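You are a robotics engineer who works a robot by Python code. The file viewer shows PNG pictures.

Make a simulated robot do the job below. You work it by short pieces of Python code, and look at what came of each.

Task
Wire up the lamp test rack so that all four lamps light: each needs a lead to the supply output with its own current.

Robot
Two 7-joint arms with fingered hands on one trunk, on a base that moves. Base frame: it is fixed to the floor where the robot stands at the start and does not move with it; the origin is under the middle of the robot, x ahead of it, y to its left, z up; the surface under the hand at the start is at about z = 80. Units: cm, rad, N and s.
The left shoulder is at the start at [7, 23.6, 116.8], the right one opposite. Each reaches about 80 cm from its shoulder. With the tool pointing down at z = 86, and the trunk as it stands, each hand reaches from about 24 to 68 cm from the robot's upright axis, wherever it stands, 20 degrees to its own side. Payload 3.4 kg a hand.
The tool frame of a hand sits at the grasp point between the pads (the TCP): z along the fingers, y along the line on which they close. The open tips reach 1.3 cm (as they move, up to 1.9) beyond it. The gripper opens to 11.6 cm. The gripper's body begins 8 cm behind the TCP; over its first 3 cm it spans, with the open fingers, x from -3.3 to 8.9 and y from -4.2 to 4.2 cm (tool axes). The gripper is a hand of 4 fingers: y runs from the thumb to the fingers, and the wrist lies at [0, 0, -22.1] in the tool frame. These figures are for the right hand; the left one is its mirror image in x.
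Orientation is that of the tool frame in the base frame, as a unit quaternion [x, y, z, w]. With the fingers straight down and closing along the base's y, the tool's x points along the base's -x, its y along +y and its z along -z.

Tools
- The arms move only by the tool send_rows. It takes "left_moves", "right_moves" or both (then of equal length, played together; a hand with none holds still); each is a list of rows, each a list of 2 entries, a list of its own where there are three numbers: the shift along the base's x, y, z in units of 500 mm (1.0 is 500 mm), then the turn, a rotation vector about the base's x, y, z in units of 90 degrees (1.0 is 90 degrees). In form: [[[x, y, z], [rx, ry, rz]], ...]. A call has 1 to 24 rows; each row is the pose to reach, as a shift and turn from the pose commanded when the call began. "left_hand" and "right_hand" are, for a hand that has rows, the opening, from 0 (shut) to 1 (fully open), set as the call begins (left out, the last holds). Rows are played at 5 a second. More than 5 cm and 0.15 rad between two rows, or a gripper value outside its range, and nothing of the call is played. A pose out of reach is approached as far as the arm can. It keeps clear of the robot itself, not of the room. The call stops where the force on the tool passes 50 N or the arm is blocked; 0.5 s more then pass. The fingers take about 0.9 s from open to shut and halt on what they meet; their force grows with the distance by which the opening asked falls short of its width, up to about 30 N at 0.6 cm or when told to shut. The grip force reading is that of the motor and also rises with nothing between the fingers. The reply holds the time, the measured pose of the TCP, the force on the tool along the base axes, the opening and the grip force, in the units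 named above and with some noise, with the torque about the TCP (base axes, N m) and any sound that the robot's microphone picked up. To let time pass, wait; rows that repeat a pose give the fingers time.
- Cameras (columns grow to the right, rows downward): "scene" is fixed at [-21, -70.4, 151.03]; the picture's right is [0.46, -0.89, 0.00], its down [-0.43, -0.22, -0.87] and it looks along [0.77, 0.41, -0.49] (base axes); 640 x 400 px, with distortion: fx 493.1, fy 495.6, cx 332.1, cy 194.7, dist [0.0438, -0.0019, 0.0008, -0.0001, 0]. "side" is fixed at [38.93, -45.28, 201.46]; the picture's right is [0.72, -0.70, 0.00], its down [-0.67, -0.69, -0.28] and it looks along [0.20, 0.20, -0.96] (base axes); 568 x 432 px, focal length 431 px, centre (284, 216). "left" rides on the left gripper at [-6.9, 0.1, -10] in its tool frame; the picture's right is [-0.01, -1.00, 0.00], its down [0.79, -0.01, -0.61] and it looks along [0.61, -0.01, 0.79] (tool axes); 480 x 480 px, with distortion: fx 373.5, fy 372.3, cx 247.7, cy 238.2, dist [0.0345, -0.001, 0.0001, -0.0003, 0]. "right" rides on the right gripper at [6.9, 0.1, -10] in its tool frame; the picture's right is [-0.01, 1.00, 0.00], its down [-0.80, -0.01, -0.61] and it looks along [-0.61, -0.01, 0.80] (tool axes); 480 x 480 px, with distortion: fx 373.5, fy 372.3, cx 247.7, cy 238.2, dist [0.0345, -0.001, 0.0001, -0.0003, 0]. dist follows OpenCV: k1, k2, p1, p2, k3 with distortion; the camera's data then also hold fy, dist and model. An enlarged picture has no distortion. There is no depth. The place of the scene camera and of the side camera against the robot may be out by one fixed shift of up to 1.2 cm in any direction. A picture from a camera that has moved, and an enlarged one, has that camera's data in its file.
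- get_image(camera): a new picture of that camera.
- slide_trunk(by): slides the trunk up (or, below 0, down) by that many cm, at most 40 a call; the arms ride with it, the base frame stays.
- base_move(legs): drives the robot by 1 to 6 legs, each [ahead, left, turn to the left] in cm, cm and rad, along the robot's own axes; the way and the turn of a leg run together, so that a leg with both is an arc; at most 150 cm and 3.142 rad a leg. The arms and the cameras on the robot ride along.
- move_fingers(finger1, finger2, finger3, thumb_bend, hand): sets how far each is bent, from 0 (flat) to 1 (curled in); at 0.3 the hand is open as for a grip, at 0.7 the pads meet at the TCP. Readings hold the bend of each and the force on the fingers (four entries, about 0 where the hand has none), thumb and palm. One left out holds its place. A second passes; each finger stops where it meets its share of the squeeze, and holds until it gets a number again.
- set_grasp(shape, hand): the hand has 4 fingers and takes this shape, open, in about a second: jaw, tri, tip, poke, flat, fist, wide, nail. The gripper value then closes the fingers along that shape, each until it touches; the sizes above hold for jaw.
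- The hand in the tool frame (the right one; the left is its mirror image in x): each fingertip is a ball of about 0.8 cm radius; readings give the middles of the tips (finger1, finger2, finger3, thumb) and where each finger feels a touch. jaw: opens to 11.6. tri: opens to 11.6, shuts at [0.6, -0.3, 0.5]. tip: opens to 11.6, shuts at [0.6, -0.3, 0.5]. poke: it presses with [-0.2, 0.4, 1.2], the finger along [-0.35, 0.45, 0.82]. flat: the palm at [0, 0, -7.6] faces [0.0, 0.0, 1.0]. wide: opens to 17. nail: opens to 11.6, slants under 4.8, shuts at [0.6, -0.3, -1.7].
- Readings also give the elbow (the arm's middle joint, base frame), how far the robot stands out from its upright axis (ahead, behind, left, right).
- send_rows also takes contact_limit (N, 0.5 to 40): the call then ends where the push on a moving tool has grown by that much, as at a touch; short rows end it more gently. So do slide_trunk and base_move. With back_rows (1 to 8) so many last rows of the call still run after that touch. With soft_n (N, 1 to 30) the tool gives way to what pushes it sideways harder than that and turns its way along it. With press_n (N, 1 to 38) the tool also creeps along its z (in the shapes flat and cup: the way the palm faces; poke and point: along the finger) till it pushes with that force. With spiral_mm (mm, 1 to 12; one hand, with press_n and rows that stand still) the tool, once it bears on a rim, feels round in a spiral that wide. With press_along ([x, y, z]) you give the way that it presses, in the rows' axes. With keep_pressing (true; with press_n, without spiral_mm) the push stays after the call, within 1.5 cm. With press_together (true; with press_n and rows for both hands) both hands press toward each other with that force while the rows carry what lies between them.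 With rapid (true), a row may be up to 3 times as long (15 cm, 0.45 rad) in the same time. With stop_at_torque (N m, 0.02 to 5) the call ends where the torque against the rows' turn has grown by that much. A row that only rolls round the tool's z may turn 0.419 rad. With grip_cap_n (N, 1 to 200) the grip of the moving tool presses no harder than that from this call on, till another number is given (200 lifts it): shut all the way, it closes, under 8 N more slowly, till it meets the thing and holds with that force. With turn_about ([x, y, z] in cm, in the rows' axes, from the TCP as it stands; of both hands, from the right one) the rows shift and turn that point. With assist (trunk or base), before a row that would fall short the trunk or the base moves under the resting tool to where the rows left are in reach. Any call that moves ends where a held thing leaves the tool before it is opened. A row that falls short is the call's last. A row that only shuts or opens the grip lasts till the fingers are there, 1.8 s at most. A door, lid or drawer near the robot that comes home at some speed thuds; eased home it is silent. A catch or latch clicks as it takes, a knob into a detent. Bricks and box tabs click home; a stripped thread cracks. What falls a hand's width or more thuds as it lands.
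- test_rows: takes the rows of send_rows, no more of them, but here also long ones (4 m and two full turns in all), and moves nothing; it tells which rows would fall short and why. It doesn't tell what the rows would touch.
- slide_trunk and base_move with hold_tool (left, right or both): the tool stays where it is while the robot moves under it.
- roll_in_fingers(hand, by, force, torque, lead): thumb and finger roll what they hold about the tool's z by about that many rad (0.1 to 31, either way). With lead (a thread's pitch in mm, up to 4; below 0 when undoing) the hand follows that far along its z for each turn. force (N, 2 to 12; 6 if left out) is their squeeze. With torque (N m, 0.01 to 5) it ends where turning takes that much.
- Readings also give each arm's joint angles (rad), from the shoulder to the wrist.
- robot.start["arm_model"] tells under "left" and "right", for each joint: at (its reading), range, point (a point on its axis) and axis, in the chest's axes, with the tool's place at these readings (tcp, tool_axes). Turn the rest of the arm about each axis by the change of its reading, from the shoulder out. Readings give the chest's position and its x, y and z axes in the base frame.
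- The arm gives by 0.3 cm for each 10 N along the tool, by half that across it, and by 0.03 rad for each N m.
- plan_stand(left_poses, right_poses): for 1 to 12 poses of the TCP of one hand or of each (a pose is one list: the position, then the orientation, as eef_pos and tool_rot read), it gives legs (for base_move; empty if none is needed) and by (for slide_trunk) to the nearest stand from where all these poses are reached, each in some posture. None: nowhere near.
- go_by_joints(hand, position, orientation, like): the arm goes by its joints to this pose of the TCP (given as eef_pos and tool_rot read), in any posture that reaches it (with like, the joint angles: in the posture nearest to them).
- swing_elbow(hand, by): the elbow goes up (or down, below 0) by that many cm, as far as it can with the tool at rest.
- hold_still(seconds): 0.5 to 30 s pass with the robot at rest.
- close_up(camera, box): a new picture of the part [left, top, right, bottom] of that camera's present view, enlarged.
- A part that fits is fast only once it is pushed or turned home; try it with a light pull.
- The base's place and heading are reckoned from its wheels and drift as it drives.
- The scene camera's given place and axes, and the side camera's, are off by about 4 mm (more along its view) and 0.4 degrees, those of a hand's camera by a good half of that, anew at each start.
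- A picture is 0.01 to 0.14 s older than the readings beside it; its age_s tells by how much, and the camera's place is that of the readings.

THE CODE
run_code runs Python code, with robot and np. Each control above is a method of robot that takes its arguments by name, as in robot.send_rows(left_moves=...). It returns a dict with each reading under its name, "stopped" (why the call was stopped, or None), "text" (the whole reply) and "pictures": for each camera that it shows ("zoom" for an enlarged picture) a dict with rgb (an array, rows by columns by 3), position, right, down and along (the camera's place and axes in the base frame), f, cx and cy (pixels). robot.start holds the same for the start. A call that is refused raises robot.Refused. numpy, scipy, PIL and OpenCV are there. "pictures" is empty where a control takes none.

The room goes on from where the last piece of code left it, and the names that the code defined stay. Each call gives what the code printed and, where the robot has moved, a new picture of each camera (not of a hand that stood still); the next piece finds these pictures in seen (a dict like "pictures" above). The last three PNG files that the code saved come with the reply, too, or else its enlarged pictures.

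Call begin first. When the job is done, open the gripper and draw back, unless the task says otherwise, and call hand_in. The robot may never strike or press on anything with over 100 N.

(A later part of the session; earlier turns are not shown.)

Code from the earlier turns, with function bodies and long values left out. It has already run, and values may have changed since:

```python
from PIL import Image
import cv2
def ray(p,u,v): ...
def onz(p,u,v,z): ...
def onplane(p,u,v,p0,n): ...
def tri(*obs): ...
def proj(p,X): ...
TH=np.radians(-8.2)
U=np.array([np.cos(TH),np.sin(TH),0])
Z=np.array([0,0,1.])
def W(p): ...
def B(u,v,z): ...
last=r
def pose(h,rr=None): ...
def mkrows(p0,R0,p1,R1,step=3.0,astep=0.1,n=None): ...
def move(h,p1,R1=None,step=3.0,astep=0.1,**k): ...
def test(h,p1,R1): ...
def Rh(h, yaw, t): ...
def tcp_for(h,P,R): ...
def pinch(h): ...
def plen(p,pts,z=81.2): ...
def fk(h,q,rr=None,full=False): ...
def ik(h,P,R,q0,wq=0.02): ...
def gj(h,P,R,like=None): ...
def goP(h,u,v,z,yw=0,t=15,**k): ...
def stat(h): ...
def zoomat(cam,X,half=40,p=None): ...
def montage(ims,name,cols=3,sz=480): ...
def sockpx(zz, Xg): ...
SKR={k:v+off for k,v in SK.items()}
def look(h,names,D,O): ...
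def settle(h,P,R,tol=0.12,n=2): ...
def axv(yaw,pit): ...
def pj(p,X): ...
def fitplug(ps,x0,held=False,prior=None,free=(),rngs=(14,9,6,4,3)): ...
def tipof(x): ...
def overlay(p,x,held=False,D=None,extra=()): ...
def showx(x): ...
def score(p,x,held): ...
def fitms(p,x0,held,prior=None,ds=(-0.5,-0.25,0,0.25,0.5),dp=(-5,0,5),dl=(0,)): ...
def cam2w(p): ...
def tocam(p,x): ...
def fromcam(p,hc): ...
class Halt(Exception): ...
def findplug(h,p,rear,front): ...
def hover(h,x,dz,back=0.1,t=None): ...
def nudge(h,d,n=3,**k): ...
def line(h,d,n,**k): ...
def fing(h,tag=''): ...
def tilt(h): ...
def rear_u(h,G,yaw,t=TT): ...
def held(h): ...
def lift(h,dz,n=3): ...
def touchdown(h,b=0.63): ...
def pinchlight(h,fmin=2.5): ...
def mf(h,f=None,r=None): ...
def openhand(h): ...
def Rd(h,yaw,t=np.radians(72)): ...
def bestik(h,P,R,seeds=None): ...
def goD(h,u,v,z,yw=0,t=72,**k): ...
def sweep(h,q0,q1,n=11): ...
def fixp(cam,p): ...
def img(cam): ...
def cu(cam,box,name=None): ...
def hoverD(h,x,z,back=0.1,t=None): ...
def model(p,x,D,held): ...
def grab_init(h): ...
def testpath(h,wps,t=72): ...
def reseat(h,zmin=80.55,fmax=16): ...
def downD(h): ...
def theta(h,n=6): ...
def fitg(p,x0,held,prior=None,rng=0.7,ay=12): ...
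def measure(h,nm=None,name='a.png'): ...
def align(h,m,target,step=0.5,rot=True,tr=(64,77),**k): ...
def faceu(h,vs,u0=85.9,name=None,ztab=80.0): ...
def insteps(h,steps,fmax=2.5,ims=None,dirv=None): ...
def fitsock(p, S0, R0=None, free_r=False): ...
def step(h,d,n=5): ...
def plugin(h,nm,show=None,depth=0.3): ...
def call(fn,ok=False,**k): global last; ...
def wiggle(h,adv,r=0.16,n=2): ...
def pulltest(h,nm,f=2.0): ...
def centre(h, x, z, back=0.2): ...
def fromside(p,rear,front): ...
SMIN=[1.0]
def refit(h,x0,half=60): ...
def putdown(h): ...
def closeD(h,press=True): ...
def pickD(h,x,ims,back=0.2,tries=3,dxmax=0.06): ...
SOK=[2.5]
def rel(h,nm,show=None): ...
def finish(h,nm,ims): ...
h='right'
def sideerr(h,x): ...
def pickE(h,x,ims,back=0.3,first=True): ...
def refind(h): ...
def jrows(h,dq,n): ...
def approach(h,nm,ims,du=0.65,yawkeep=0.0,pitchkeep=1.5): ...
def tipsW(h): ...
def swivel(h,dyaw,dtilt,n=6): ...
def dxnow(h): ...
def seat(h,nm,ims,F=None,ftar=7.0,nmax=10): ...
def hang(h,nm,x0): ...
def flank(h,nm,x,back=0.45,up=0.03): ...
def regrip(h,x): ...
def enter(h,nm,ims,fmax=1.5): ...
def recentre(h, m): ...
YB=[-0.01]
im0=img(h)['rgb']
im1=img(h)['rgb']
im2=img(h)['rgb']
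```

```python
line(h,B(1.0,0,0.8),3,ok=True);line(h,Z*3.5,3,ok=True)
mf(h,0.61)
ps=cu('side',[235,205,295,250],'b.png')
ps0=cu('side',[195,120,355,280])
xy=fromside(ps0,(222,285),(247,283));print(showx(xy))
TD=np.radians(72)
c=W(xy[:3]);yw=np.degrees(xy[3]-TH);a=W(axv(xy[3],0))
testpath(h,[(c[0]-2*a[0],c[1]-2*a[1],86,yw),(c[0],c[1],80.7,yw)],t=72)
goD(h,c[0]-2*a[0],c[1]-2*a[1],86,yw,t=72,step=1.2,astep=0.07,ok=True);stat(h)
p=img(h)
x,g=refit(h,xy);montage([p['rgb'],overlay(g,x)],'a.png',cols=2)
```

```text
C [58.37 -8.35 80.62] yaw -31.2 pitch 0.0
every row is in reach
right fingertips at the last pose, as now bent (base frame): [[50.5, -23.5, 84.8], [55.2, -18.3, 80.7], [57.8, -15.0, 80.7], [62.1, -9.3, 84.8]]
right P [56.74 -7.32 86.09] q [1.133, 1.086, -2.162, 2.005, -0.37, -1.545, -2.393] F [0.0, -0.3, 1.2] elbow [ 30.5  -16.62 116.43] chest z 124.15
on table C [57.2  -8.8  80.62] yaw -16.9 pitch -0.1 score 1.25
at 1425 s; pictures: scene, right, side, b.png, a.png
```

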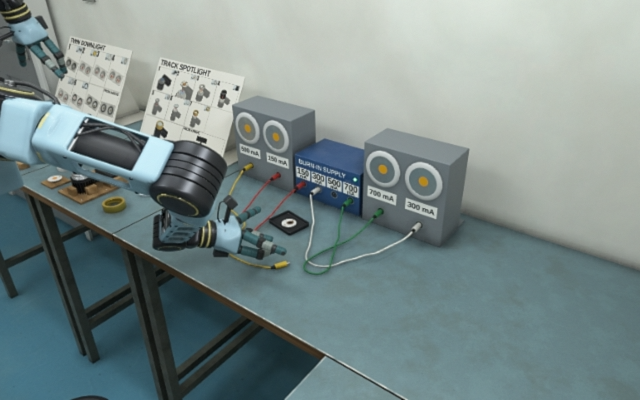

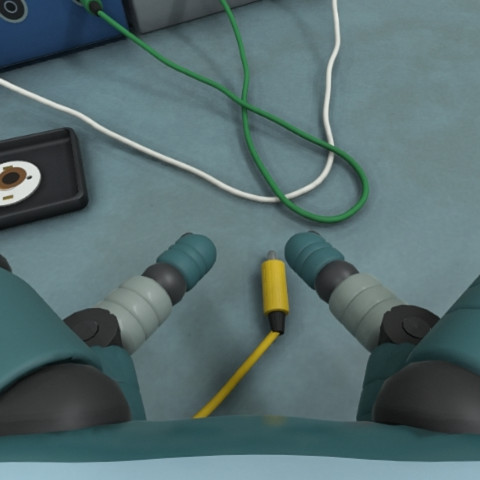

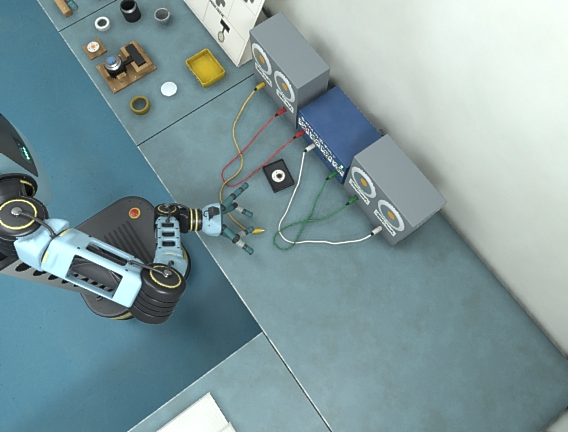

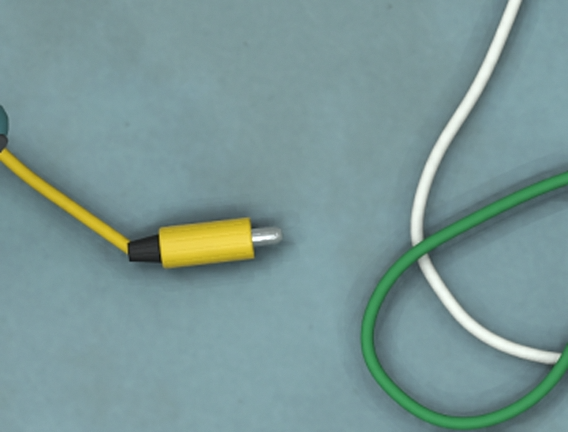

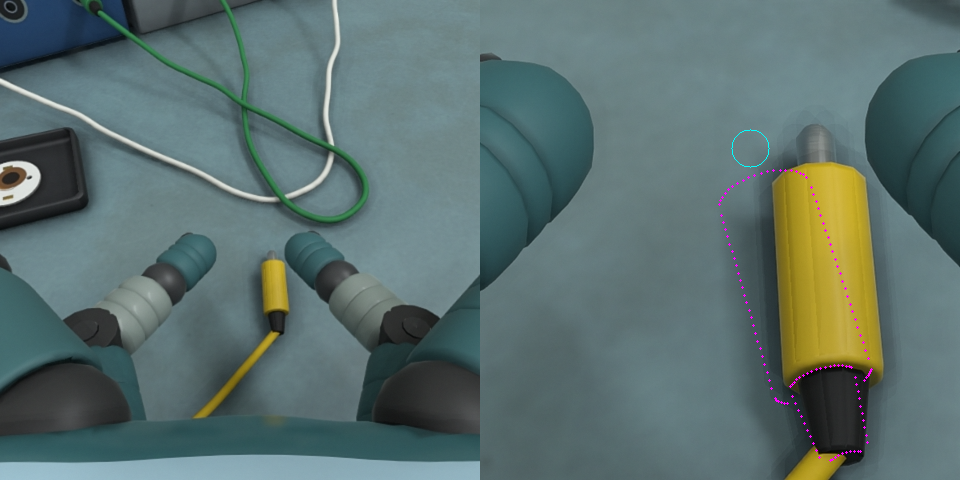

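```python
xy=findplug(h,p,(276,310),(273,264));x,g=refit(h,xy)
ims=[]
SMIN[0]=2.0
dx=pickE(h,x,ims,back=0.35)
ims[-1]=refind(h)
montage(ims,'a.png',cols=2)
```

```text
on table C [57.07 -9.2  80.61] yaw -29.1 pitch 2.1 score 3.76
on table C [56.99 -9.08 80.62] yaw -29.1 pitch 1.5 score 3.27
on table C [56.91 -9.14 80.5 ] yaw -29.1 pitch 1.3 score 3.11
on table C [56.99 -9.23 80.54] yaw -29.1 pitch 1.2 score 3.15
side error -0.16 along 0.47 incam [ 0.13  0.49 14.57]
on table C [56.94 -9.06 80.57] yaw -29.2 pitch 1.1 score 3.17
side error 0.09 along 0.20 incam [-0.    0.51 14.6 ]
on table C [56.95 -9.18 80.52] yaw -29.1 pitch 1.1 score 3.17
side error -0.10 along 0.49 incam [ 0.1   0.46 14.58]
down P [56.6  -9.01 80.74] F [ 0.06 -0.14  0.29] ff [0.0, 0.7, 0.1, 0.0] tips [[1.88, 9.21, -1.06], [-1.94, 1.85, 0.53], [-1.87, -1.88, 0.36], [1.89, -9.16, -1.09]] touch [None, [-2.57, 1.89, 1.03], None, None]
on table C [56.9  -9.19 80.58] yaw -29.1 pitch 1.0 score 3.23
side error -0.01 along 0.35 incam [-0.02  0.38 14.38]
closed P [56.57 -9.02 80.72] F [-0.08  0.17  1.97] ff [0.0, 7.9, 5.3, 0.0] tips [[1.88, 9.21, -1.06], [-1.92, 1.51, 0.65], [-1.9, -0.77, 0.46], [1.89, -9.16, -1.09]] touch [None, [-2.14, 1.35, 0.9], [-1.9, -0.28, 0.6], None]
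contact below tips by 0.01 (1 deg) z 0.64 ff [4.9, 4.8]
init C [56.71 -9.74 81.31] yaw -23.2 pitch 1.2 2.33 (array([ 0.59,  0.33, 14.68]), array([-0.11, -0.83,  0.54])) C-tips [ 0.26 -0.18 -0.3 ]
right P [56.65 -9.09 81.68] q [1.019, 1.049, -2.136, 1.845, -0.443, -1.456, -2.297] F [-0.3, 0.2, -0.2] elbow [ 30.26 -16.2  114.27] chest z 124.0
C [56.72 -9.71 81.31] yaw -22.0 pitch 0.8 score 3.05 incam (array([ 0.57,  0.33, 14.68]), array([-0.13, -0.83,  0.55])) yaw in hand 7.3
at 1443 s; pictures: scene, right, side, a.png
```

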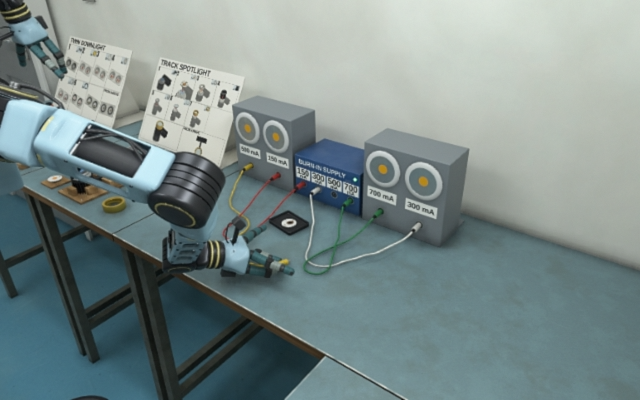

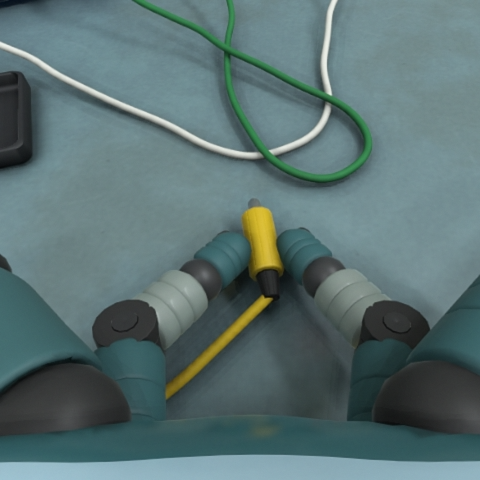

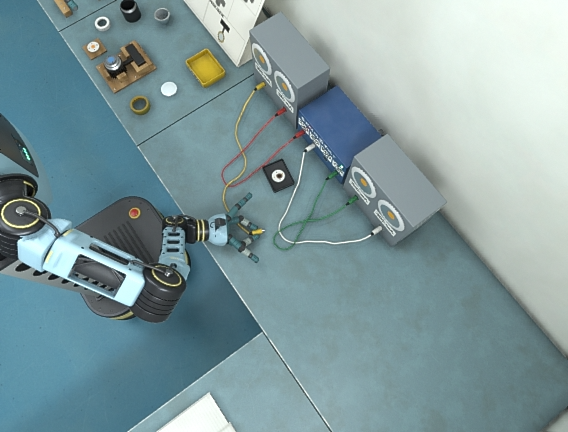

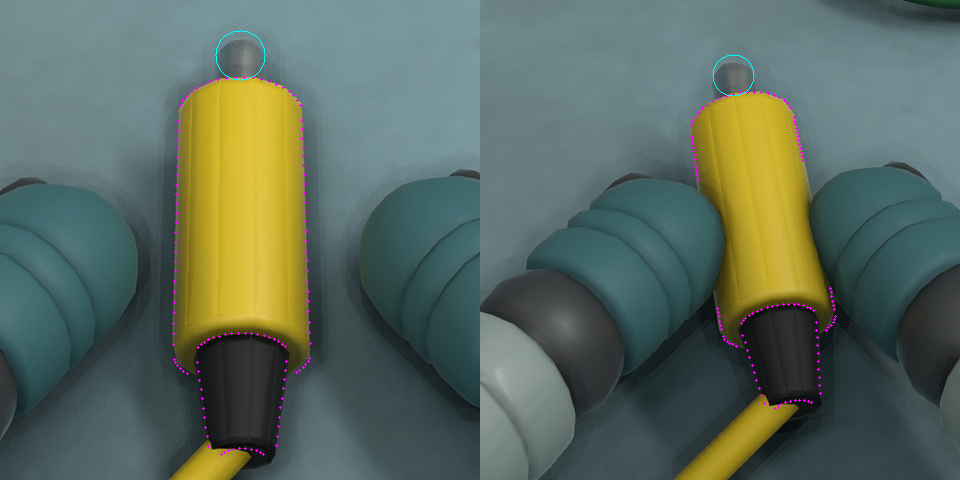

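```python
lift(h,4.0,6)
goD(h,58,-8.5,86.5,-15,t=72,step=0.6,astep=0.04,ok=True);fing(h)
call('slide_trunk',by=-4,hold_tool='right',ok=True);stat(h)
rr=call('base_move',legs=[[5,0,0]],ok=True);print('chest',W(last['chest position']));fing(h)
testpath(h,[(72,-7,87,-8),(80.5,-4,84.7,-6),(84.4,-4,84.7,-6)],t=72)
goD(h,73,-7,87,-8,t=72,step=0.6,astep=0.04,ok=True);fing(h);stat(h);theta(h,3)
psc=cu('scene',[200,160,400,285],'c.png')
```

```text
P [58.19 -8.43 86.43] F [ 0.57  0.28 -0.7 ] ff [0.0, 4.8, 4.7, 0.0] tips [[1.88, 9.21, -1.06], [-1.94, 1.76, 0.69], [-1.94, -0.73, 0.43], [1.89, -9.16, -1.09]] touch [None, [-1.89, 1.23, 0.73], [-1.92, -0.08, 0.57], None]
right P [58.13 -8.26 86.53] q [1.281, 1.403, -2.203, 2.136, -0.611, -1.133, -2.505] F [0.0, -1.0, -0.8] elbow [ 23.75 -20.19 116.21] chest z 119.7
chest [ 15.98  29.99 119.82]
 P [63.06 -8.39 86.53] F [ 0.25  0.34 -0.2 ] ff [0.1, 4.8, 4.8, 0.0] tips [[1.88, 9.21, -1.06], [-1.94, 1.76, 0.69], [-1.94, -0.73, 0.43], [1.89, -9.16, -1.09]] touch [None, [-1.87, 1.24, 0.7], [-1.85, -0.11, 0.57], None]
every row is in reach
right fingertips at the last pose, as now bent (base frame): [[80.6, -24.9, 88.7], [82.9, -17.9, 84.6], [83.3, -15.4, 84.6], [85.1, -7.1, 88.7]]
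 P [73.06 -7.02 87.06] F [ 0.41 -0.04 -0.6 ] ff [0.1, 4.8, 4.6, 0.1] tips [[1.88, 9.21, -1.06], [-1.94, 1.76, 0.69], [-1.94, -0.73, 0.43], [1.89, -9.16, -1.09]] touch [None, [-1.89, 1.19, 0.73], [-1.95, -0.17, 0.63], None]
right P [73.06 -7.02 87.06] q [1.337, 1.216, -2.094, 1.857, -0.504, -0.871, -2.519] F [0.4, -0.1, -0.6] elbow [ 33.86 -18.68 115.53] chest z 119.86
contact below tips by -0.00 (-0 deg) z 0.67 ff [4.8, 4.7]
at 1455 s; pictures: scene, right, left, side, c.png
```

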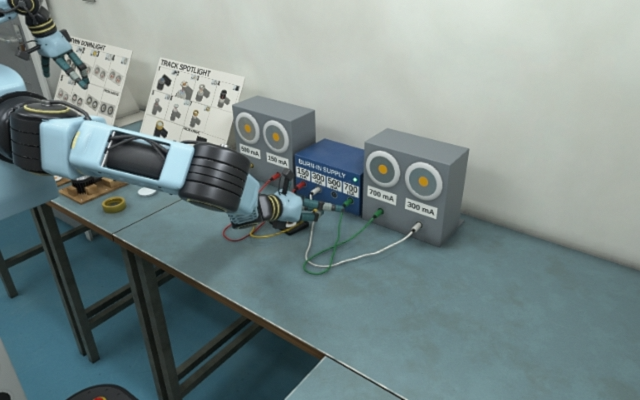

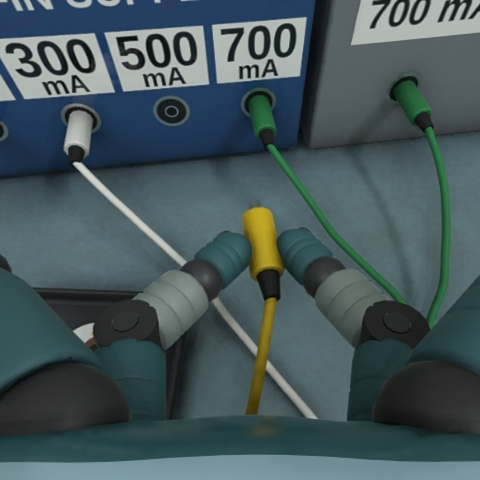

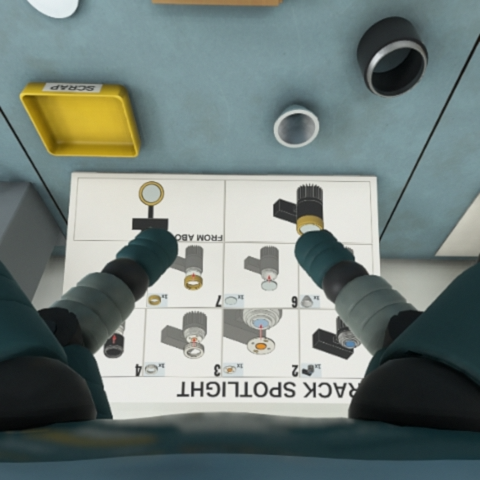

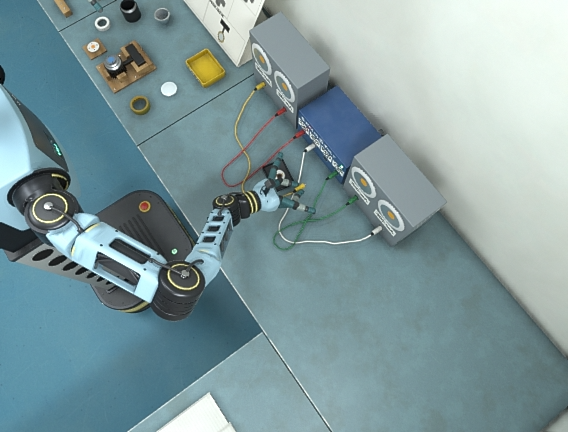

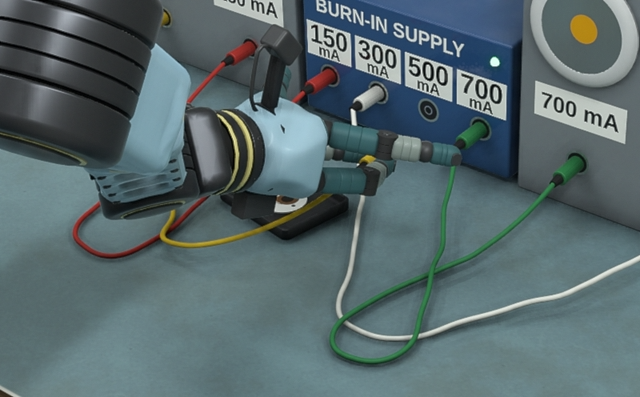

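```python
nm='S500'
p=img(h);S=onplane(p,171,110,B(86,0,0),U);print(W(S));SKR[nm]=B(86,W(S)[1],84.28)
goD(h,80.3,W(S)[1]+0.5,85,-5,t=72,step=0.5,astep=0.04,ok=True);stat(h);fing(h)
refind(h)
m=measure(h,nm);SKR[nm]=m['S'].copy();SOK[0]=0.85*m['s']
m=rel(h,nm);SKR[nm]=m['S'].copy()
ims=[]
m=approach(h,nm,ims,yawkeep=2.5);stat(h)
m,F=enter(h,nm,ims,1.5)
montage(ims,'a.png',cols=2)
```

```text
[86.   -3.78 84.27]
right P [80.26 -3.42 84.97] q [1.288, 0.944, -2.035, 1.541, -0.466, -0.773, -2.459] F [-0.8, 0.4, -1.1] elbow [ 39.84 -14.31 113.53] chest z 119.86
 P [80.26 -3.42 84.97] F [-0.85  0.28 -1.1 ] ff [0.1, 4.8, 4.7, 0.0] tips [[1.88, 9.21, -1.06], [-1.94, 1.76, 0.69], [-1.94, -0.73, 0.43], [1.89, -9.16, -1.09]] touch [None, [-1.84, 1.2, 0.77], [-1.97, -0.14, 0.6], None]
C [80.78 -3.97 84.59] yaw 2.9 pitch 0.7 score 3.92 incam (array([ 0.59,  0.34, 14.68]), array([-0.14, -0.82,  0.56])) yaw in hand 7.6
C [80.79 -3.97 84.58] yaw 2.8 pitch 0.8 tip [83.07 -3.85 84.61] score 3.96 incam [ 0.59  0.34 14.69] [-0.14 -0.82  0.55]
socket seen [86.   -4.03 84.08] dia 1.78
socket - tip [ 2.93 -0.18 -0.54]
rel [ 2.62 -0.15 -0.24] S [85.72 -4.01 84.34] e 0.22 yaw 2.9 pitch 1.2 score 4.1 incam [ 0.59  0.34 14.75]
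rel [ 2.62 -0.15 -0.24] S [85.72 -4.01 84.34] e 0.21 yaw 2.9 pitch 1.2 score 4.1 incam [ 0.59  0.34 14.76]
rel [ 1.25 -0.04 -0.19] S [85.86 -3.89 84.34] e 0.20 yaw 2.5 pitch 1.1 score 4.1 incam [ 0.59  0.35 14.76]
  step [ 0.6  -0.04 -0.01] F [-0.04  0.15 -0.02] ff [4.8, 4.7] dx 0.02 []
rel [ 0.64  0.   -0.15] S [85.73 -4.06 84.14] e 0.23 yaw 2.5 pitch 1.0 score 4.1 incam [ 0.59  0.35 14.74]
rel [ 0.64  0.   -0.15] S [85.73 -4.06 84.14] e 0.23 yaw 2.5 pitch 0.9 score 4.1 incam [ 0.59  0.35 14.74]
P [82.25 -3.48 84.77] tilt 71.5
fingertips [[81.1, -12.6, 88.9], [82.2, -5.3, 84.7], [82.2, -2.7, 84.8], [82.7, 5.7, 88.9]]
right P [82.25 -3.48 84.77] q [1.283, 0.887, -2.021, 1.445, -0.45, -0.744, -2.452] F [-0.4, -0.1, -0.6] elbow [ 40.92 -13.2  113.22] chest z 119.86
  step [0.15 0.   0.  ] F [ 0.23  0.31 -0.55] ff [4.8, 4.7] dx 0.02 []
rel [ 0.5   0.03 -0.08] S [85.75 -4.07 84.26] e 0.21 yaw 2.5 pitch 1.1 score 4.1 incam [ 0.59  0.35 14.76]
  step [0.15 0.02 0.07] F [-0.17  0.17 -0.2 ] ff [4.8, 4.6] dx 0.06 []
rel [ 0.3  -0.06 -0.22] S [85.74 -4.1  84.37] e 0.21 yaw 2.6 pitch 1.1 score 4.0 incam [ 0.59  0.34 14.75]
  step [0.15 0.   0.  ] F [-0.26  0.28 -0.35] ff [4.8, 4.7] dx -0.00 []
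rel [ 0.19 -0.01 -0.16] S [85.66 -4.05 84.21] e 0.20 yaw 2.9 pitch -1.3 score 4.0 incam [ 0.59  0.37 14.71]
  step [0.15 0.   0.  ] F [-1.36 -0.56 -0.07] ff [4.9, 4.8] dx -0.01 []
rel [ 0.1  -0.01 -0.15] S [85.72 -3.96 84.33] e 0.23 yaw 2.9 pitch 0.1 score 3.9 incam [ 0.6   0.37 14.72]
  step [0.15 0.   0.  ] F [-2.75 -0.28 -0.18] ff [5.1, 5.1] dx 0.03 []
rel [-0.02 -0.   -0.12] S [85.7  -3.99 84.26] e 0.22 yaw 3.0 pitch -0.5 score 3.9 incam [ 0.63  0.4  14.75]
at 1466 s; pictures: scene, right, side, a.png
```

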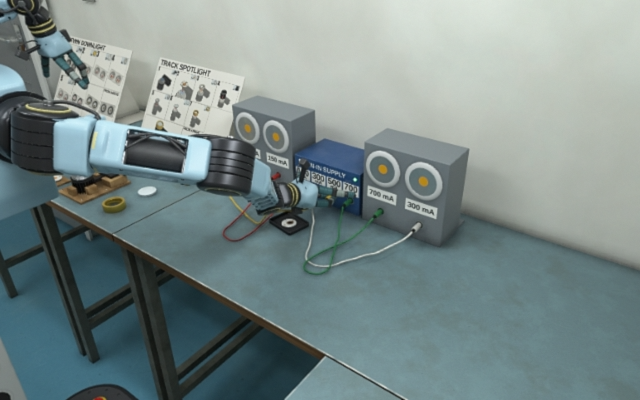

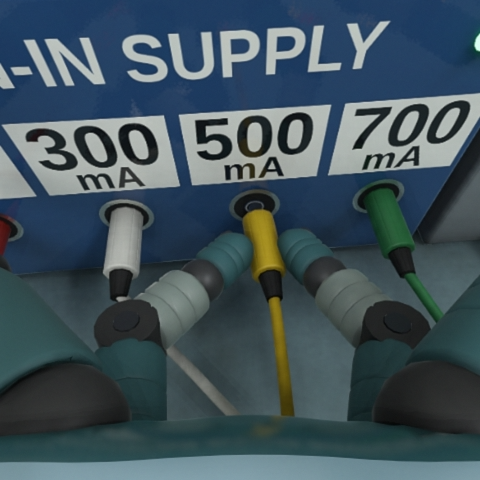

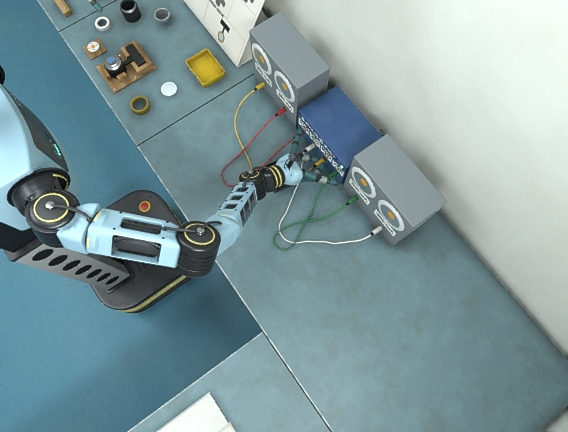

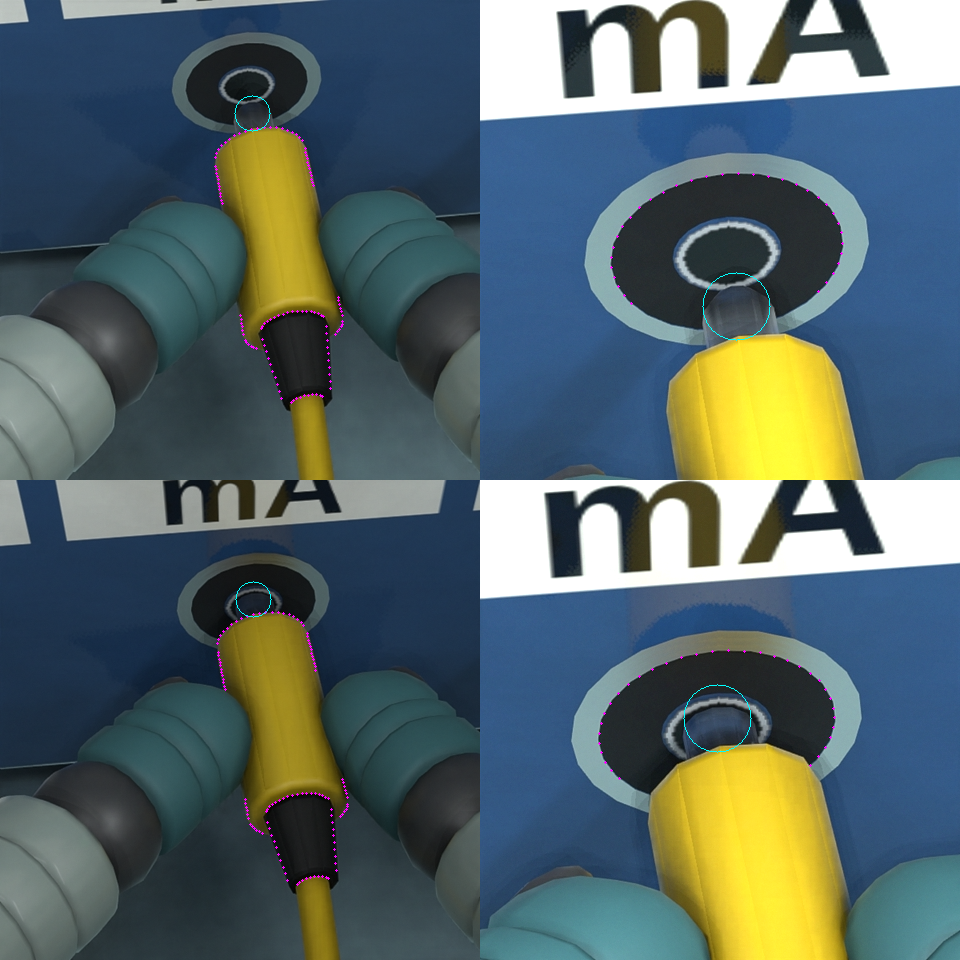

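```python
YB[0]=0.015
F=step(h,[0.0,0.05,-0.08])
mf(h,0.75);fing(h);theta(h,3);m=rel(h,nm)
ims=[]
F=step(h,recentre(h,m)*[1,1,0.5])
m,sn=seat(h,nm,ims,F,ftar=7.0,nmax=9);tipsW(h);fing(h);stat(h)
montage(ims,'a.png',cols=2)
```

```text
step [ 0.    0.05 -0.08] F [-1.61  0.05  0.21] ff [4.9, 4.9] dx 0.01 []
 P [82.93 -3.63 84.75] F [-1.14 -0.37 -0.27] ff [0.0, 6.2, 5.2, 0.0] tips [[1.88, 9.21, -1.06], [-1.85, 1.34, 0.65], [-1.94, -0.93, 0.59], [1.89, -9.16, -1.09]] touch [None, [-1.94, 0.73, 0.62], [-1.85, -0.39, 0.43], None]
contact below tips by 0.00 (0 deg) z 0.55 ff [6.1, 5.0]
rel [ 0.05 -0.02 -0.18] S [85.69 -3.99 84.27] e 0.21 yaw -5.0 pitch -0.8 score 4.1 incam [ 0.3   0.44 14.58]
  step [ 0.   -0.2  -0.06] F [-1.43 -0.38  0.  ] ff [6.1, 5.8] dx -0.02 []
  wiggle 0.22 F [-2.92 -1.04  0.36] ff [6.2, 5.7] dx 0.05
rel [-0.04 -0.01 -0.21] S [85.77 -3.97 84.28] e 0.22 yaw -0.4 pitch 1.4 score 4.1 incam [ 0.35  0.48 14.49]
  wiggle 0.20 F [-3.24 -0.29 -0.15] ff [6.1, 5.8] dx 0.00
rel [-0.18 -0.01 -0.19] S [85.73 -3.96 84.35] e 0.22 yaw 0.1 pitch 1.4 score 4.0 incam [ 0.38  0.53 14.5 ]
  wiggle 0.19 F [-4.32 -0.48 -0.05] ff [6.3, 6.1] dx -0.02
rel [-0.23 -0.01 -0.21] S [85.74 -4.04 84.38] e 0.23 yaw 1.8 pitch 2.6 score 4.0 incam [ 0.43  0.6  14.43]
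  wiggle 0.13 F [-4.86 -0.09  0.21] ff [6.2, 6.4] dx -0.03
rel [-0.27 -0.01 -0.22] S [85.78 -3.99 84.24] e 0.22 yaw 2.4 pitch 2.9 score 3.9 incam [ 0.46  0.63 14.4 ]
  wiggle 0.11 F [-6.01  0.01  0.29] ff [6.2, 6.8] dx 0.02
rel [-0.34 -0.01 -0.22] S [85.76 -3.95 84.36] e 0.23 yaw 2.5 pitch 2.1 score 3.9 incam [ 0.47  0.69 14.39]
  wiggle 0.05 F [-4.58 -0.16 -0.15] ff [6.2, 6.3] dx -0.02
rel [-0.4  -0.01 -0.23] S [85.65 -4.05 84.23] e 0.25 yaw 1.9 pitch 0.4 score 3.9 incam [ 0.47  0.71 14.37]
  step [ 0.    0.05 -0.07] F [-5.07 -0.3   0.73] ff [6.6, 6.4] dx 0.02 []
  wiggle 0.10 F [-5.12 -0.54  0.13] ff [6.8, 6.0] dx 0.00
rel [-0.53 -0.01 -0.2 ] S [85.72 -3.98 84.3 ] e 0.19 yaw 0.5 pitch 2.9 score 3.9 incam [ 0.49  0.74 14.41]
SOUND ['heard: snap']
  wiggle 0.09 F [-3.78 -0.11  0.  ] ff [5.9, 6.0] dx 0.05
rel [-0.62 -0.01 -0.2 ] S [85.63 -3.96 84.26] e 0.20 yaw 0.9 pitch 3.9 score 3.9 incam [ 0.49  0.75 14.43]
rel [-0.63 -0.01 -0.2 ] S [85.63 -3.96 84.27] e 0.22 yaw 0.9 pitch 3.9 score 3.9 incam [ 0.49  0.75 14.43]
snapped True
fingertips [[82.9, -12.7, 88.6], [84.3, -5.1, 84.5], [84.0, -2.7, 84.7], [84.6, 5.6, 88.7]]
 P [84.1  -3.6  84.58] F [-3.78 -0.11  0.  ] ff [0.1, 5.9, 6.0, 0.0] tips [[1.88, 9.21, -1.06], [-1.9, 1.51, 0.81], [-1.85, -0.85, 0.33], [1.89, -9.16, -1.09]] touch [None, [-1.94, 0.93, 0.57], [-1.96, -0.2, 0.4], None]
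right P [84.1  -3.6  84.58] q [1.257, 0.838, -1.981, 1.349, -0.452, -0.695, -2.445] F [-3.0, 0.6, -0.9] elbow [ 41.54 -12.06 112.29] chest z 119.77
at 1505 s; pictures: scene, right, side, a.png
```

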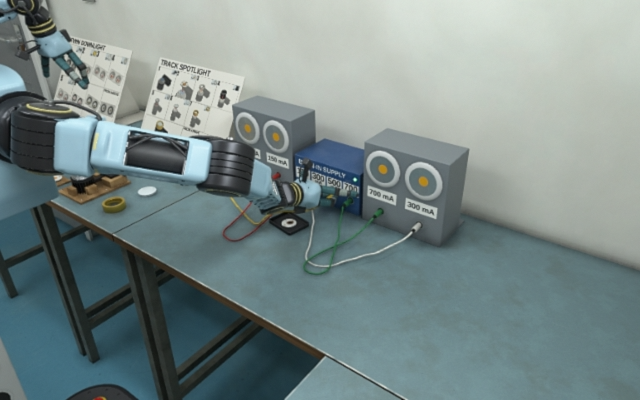

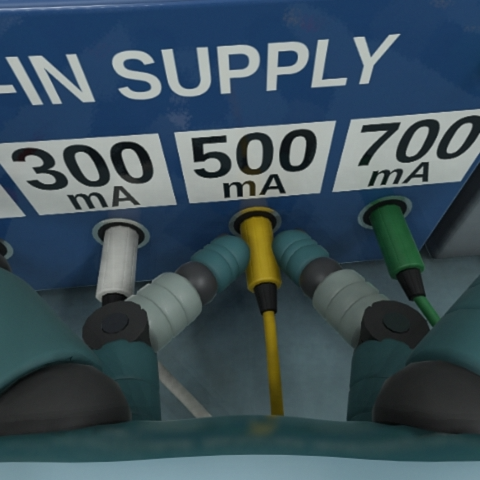

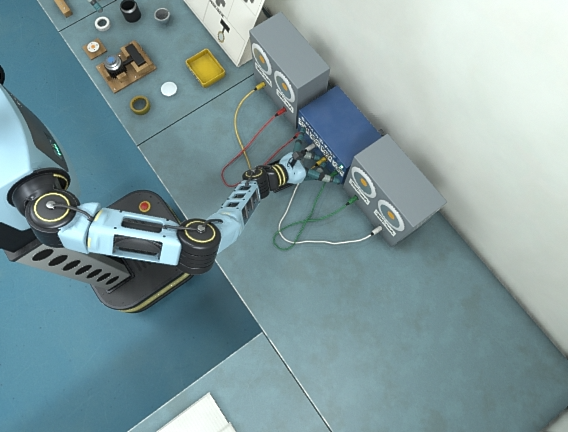

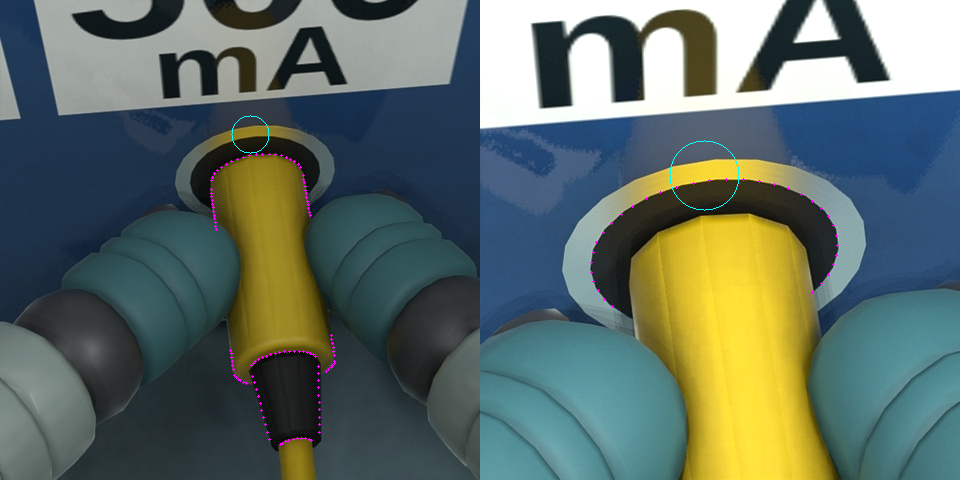

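```python
F=wiggle(h,0.12,r=0.1,n=1);m=rel(h,nm)
F=wiggle(h,0.04,r=0.1,n=1);m=rel(h,nm)
pulltest(h,nm,1.5)
mf(h,0.64);fing(h)
line(h,B(-2.5,-0.3,2.0),5,ok=True);line(h,B(-1.5,0,1.0),3,ok=True);fing(h)
mf(h,0.61)
call('hold_still',seconds=1);ims=[]
r=plugin(h,nm,ims,depth=0.8)
montage(ims,'a.png',cols=2)
goD(h,70,-4,96,0,t=72,step=1.5,astep=0.08,ok=True);stat(h)
call('hold_still',seconds=3)
cu('scene',[220,80,480,260],'b.png')
```

```text
wiggle 0.12 F [-4.96 -0.83  1.4 ] ff [6.8, 6.0] dx 0.02
rel [-0.65 -0.01 -0.2 ] S [85.81 -4.   84.26] e 0.24 yaw 1.0 pitch 4.5 score 3.9 incam [ 0.51  0.77 14.4 ]
  wiggle 0.04 F [-5.86 -0.54  0.86] ff [6.8, 6.5] dx 0.00
rel [-0.68 -0.01 -0.21] S [85.85 -4.1  84.34] e 0.23 yaw 0.2 pitch 5.0 score 3.9 incam [ 0.51  0.79 14.39]
  step [-0.15  0.    0.  ] F [-2.78  0.51 -0.21] ff [5.9, 5.9] dx 0.10 []
  step [-0.15  0.    0.  ] F [-0.37 -0.78 -0.19] ff [5.5, 5.0] dx 0.08 []
  step [-0.08  0.    0.  ] F [ 1.23 -0.19  0.78] ff [5.2, 6.0] dx 0.12 []
  step [-0.08  0.    0.  ] F [1.78 0.15 0.57] ff [4.8, 5.2] dx 0.12 []
rel [-0.68 -0.01 -0.2 ] S [85.71 -4.   84.28] e 0.22 yaw 0.9 pitch 4.6 score 3.9 incam [ 0.45  0.69 14.51]
  step [0.12 0.   0.  ] F [ 0.65 -1.18  0.69] ff [5.8, 5.1] dx 0.08 []
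  step [0.12 0.   0.  ] F [-1.63 -0.25  0.17] ff [5.5, 5.2] dx 0.08 []
  step [-0.06  0.    0.  ] F [-0.15 -0.73  1.32] ff [5.9, 5.2] dx 0.05 []
 P [84.05 -3.51 84.54] F [-0.14 -0.38  0.19] ff [0.0, 0.8, 0.1, 0.1] tips [[1.88, 9.21, -1.06], [-1.97, 1.74, 0.5], [-1.83, -1.69, 0.5], [1.89, -9.16, -1.09]] touch [None, [-2.0, 0.96, 0.48], None, None]
 P [80.1  -3.86 87.59] F [-0.23 -0.54  1.  ] ff [0.0, 0.0, 0.1, 0.0] tips [[1.88, 9.21, -1.06], [-1.84, 1.67, 0.34], [-1.83, -1.69, 0.5], [1.89, -9.16, -1.09]] touch None
plug C [84.02 -3.88 84.38] yaw -2.4 pitch 3.3 score 4.6 S [85.72 -3.96 84.24] rel [-0.58  0.01 -0.26] gap -0.03
right P [69.93 -3.86 96.2 ] q [1.471, 1.504, -1.99, 2.19, -0.312, -0.705, -2.878] F [-0.3, -0.7, 0.0] elbow [ 27.21 -20.34 118.11] chest z 119.69
at 1529 s; pictures: scene, right, side, a.png, b.png
```

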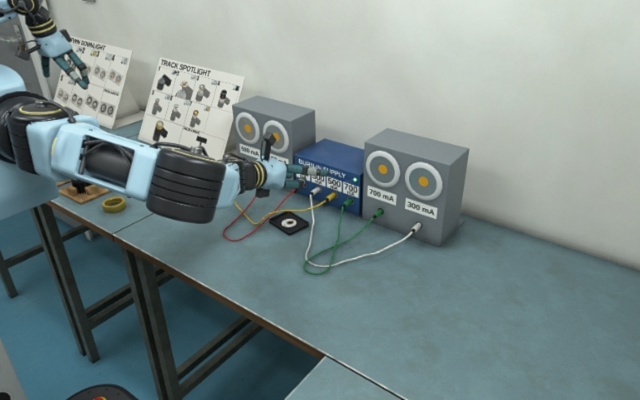

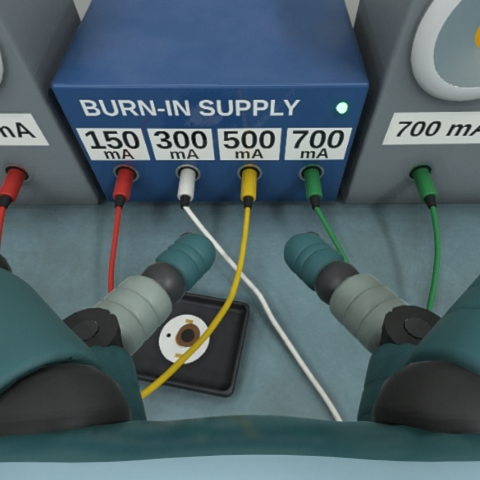

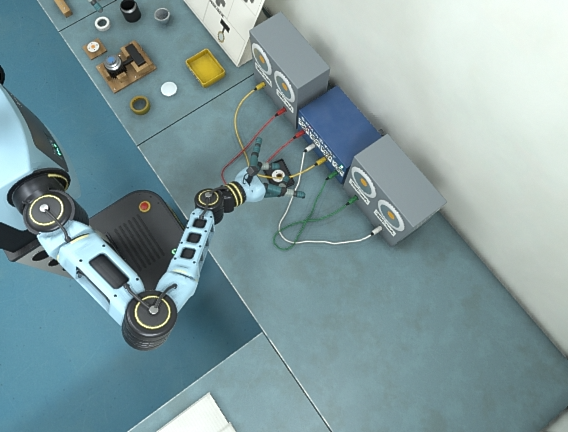

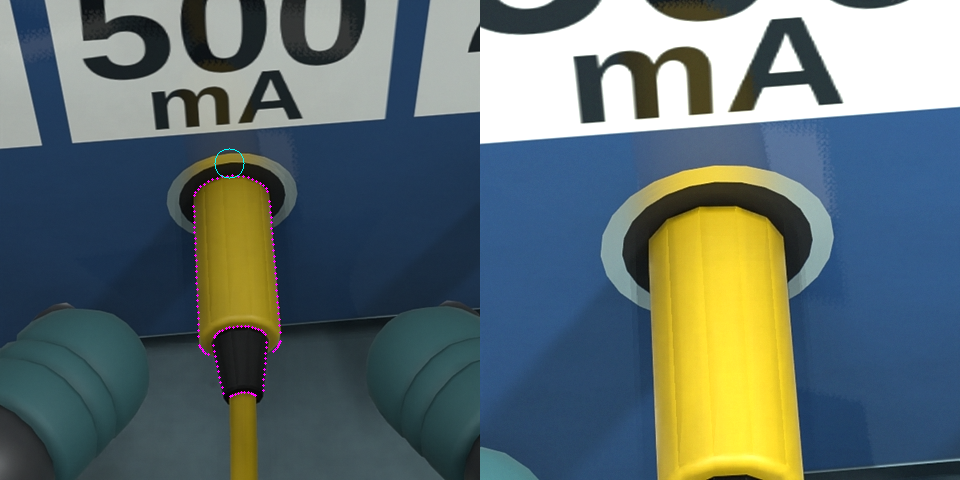

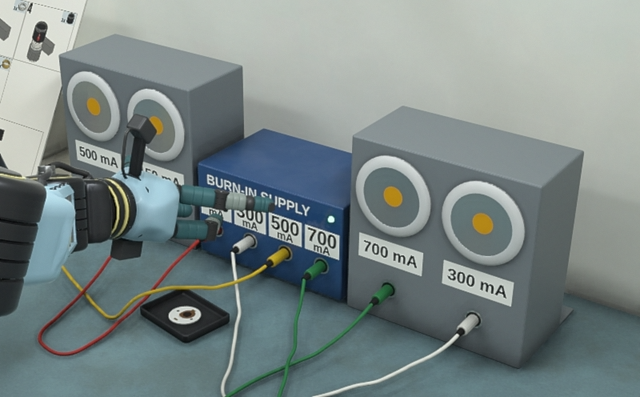

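```python
goD(h,58,-8,97,0,t=74,step=2,astep=0.08,ok=True);stat(h)
rr=call('base_move',legs=[[-12,0,0]],ok=True)
call('hold_still',seconds=5)
s0=robot.start['pictures']['scene']['rgb'];s1=img('scene')['rgb']
for nme,(a,b) in dict(L500=(247,129),L150=(275,138),R700=(381,169),R300=(423,181)).items():
    print(nme,'centre',s0[b-1:b+2,a-1:a+2].mean((0,1)).round(),s1[b-1:b+2,a-1:a+2].mean((0,1)).round(),'lens',s0[b-8:b-6,a-1:a+2].mean((0,1)).round(),s1[b-8:b-6,a-1:a+2].mean((0,1)).round())
Image.fromarray(np.vstack([cv2.resize(s[85:295,210:490],None,fx=3,fy=3,interpolation=cv2.INTER_CUBIC) for s in (s0,s1)])).save('a.png')
cu('scene',[340,125,480,250],'b.png')
```

```text
right P [58.16 -8.24 96.91] q [1.351, 2.021, -2.072, 2.45, -0.834, -0.541, -2.613] F [0.2, 0.3, 0.2] elbow [ 12.99 -19.33 120.76] chest z 119.84
L500 centre [70. 79. 75.] [171. 132.  42.] lens [39. 51. 52.] [111. 116. 108.]
L150 centre [168. 131.  47.] [170. 132.  46.] lens [102. 113. 108.] [102. 113. 107.]
R700 centre [175. 132.  31.] [179. 137.  31.] lens [ 94. 105. 105.] [ 95. 112. 114.]
R300 centre [177. 132.  24.] [181. 136.  24.] lens [ 96. 112. 113.] [ 96. 115. 116.]
at 1538 s; pictures: scene, right, left, side, a.png, b.png
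```

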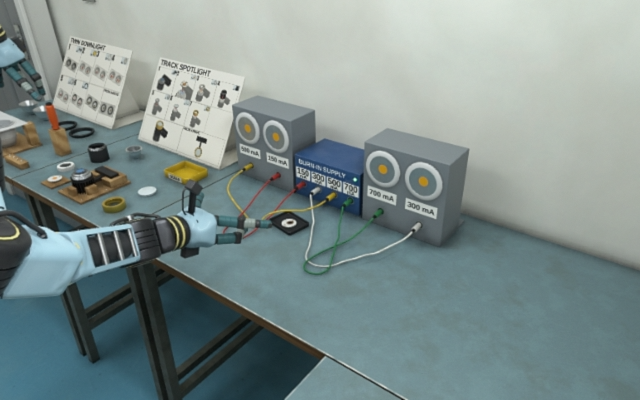

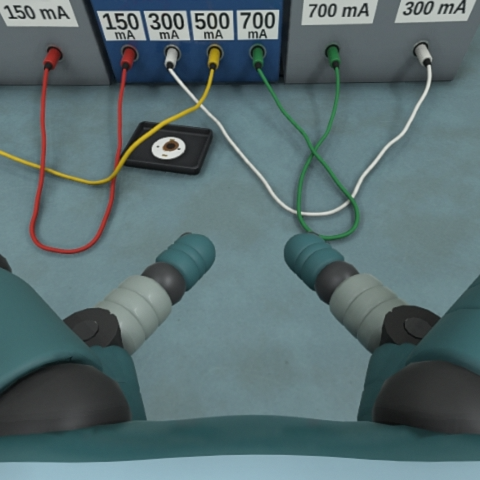

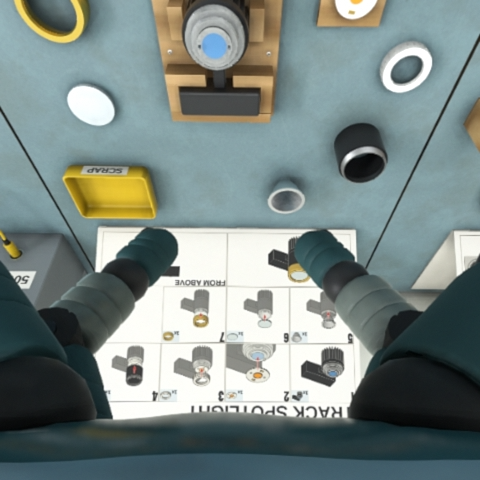

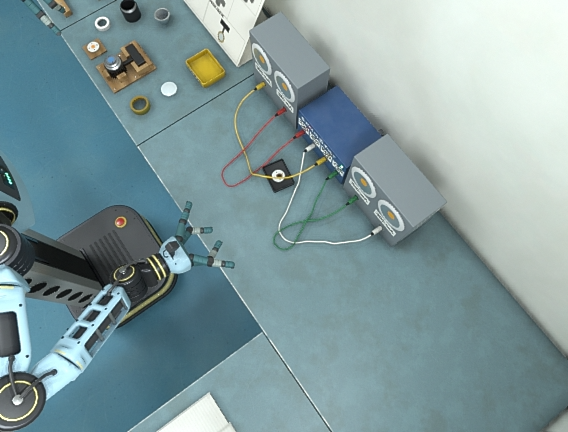

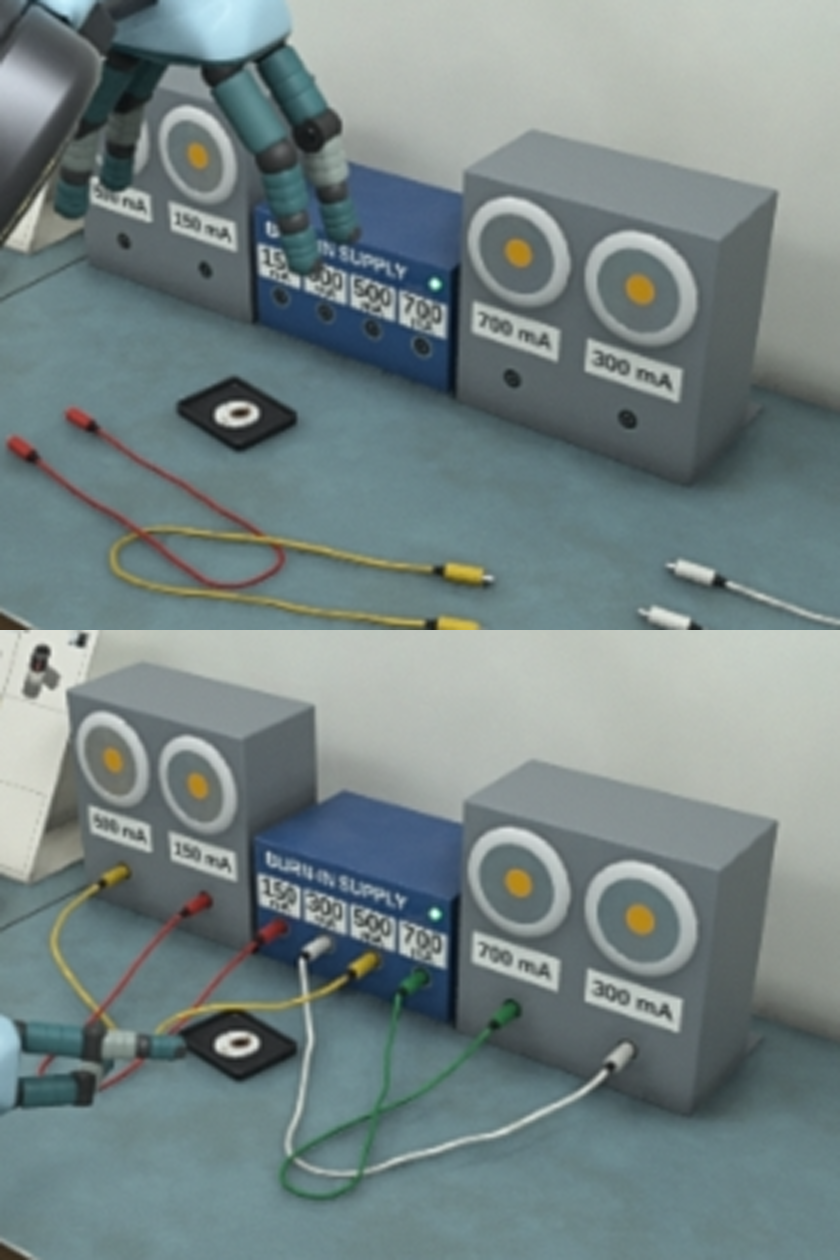

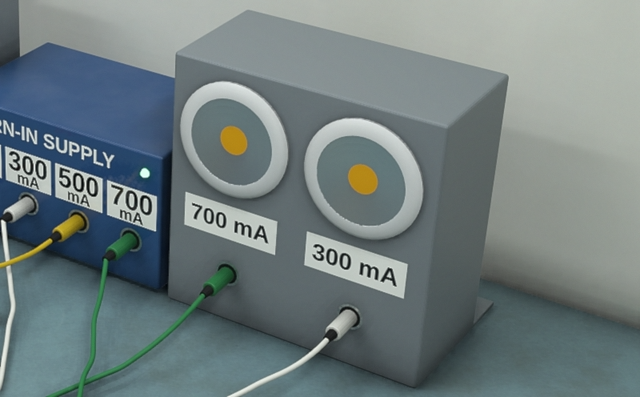

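```python
cu('side',[285,70,405,190],'b.png')
goD(h,56,14,95,0,t=74,step=2,astep=0.08,ok=True);stat(h)
rr=call('base_move',legs=[[0,-28,0],[16,0,0]],ok=True);print('chest',W(last['chest position']));stat(h);stat('left')
p=img(h)
Image.fromarray(cv2.resize(p['rgb'],(960,960))).save('a.png')
```

```text
right P [55.83 14.16 95.09] q [1.339, 0.918, -1.965, 2.265, -0.274, -1.377, -2.843] F [0.0, 0.6, -0.3] elbow [ 28.77 -13.87 114.32] chest z 119.71
chest [ 20.59   1.26 119.76]
right P [ 72.38 -14.53  95.05] q [1.34, 0.916, -1.963, 2.264, -0.272, -1.377, -2.845] F [1.6, -0.4, 0.3] elbow [ 45.39 -42.5  114.29] chest z 119.76
left P [ 63.65  34.75 110.95] q [1.871, 1.461, -1.449, 2.15, -1.478, 1.705, 2.269] F [-0.8, -0.4, -0.1] elbow [ 32.99  51.7  122.11] chest z 119.76
at 1545 s; pictures: scene, right, left, side, b.png, a.png
```

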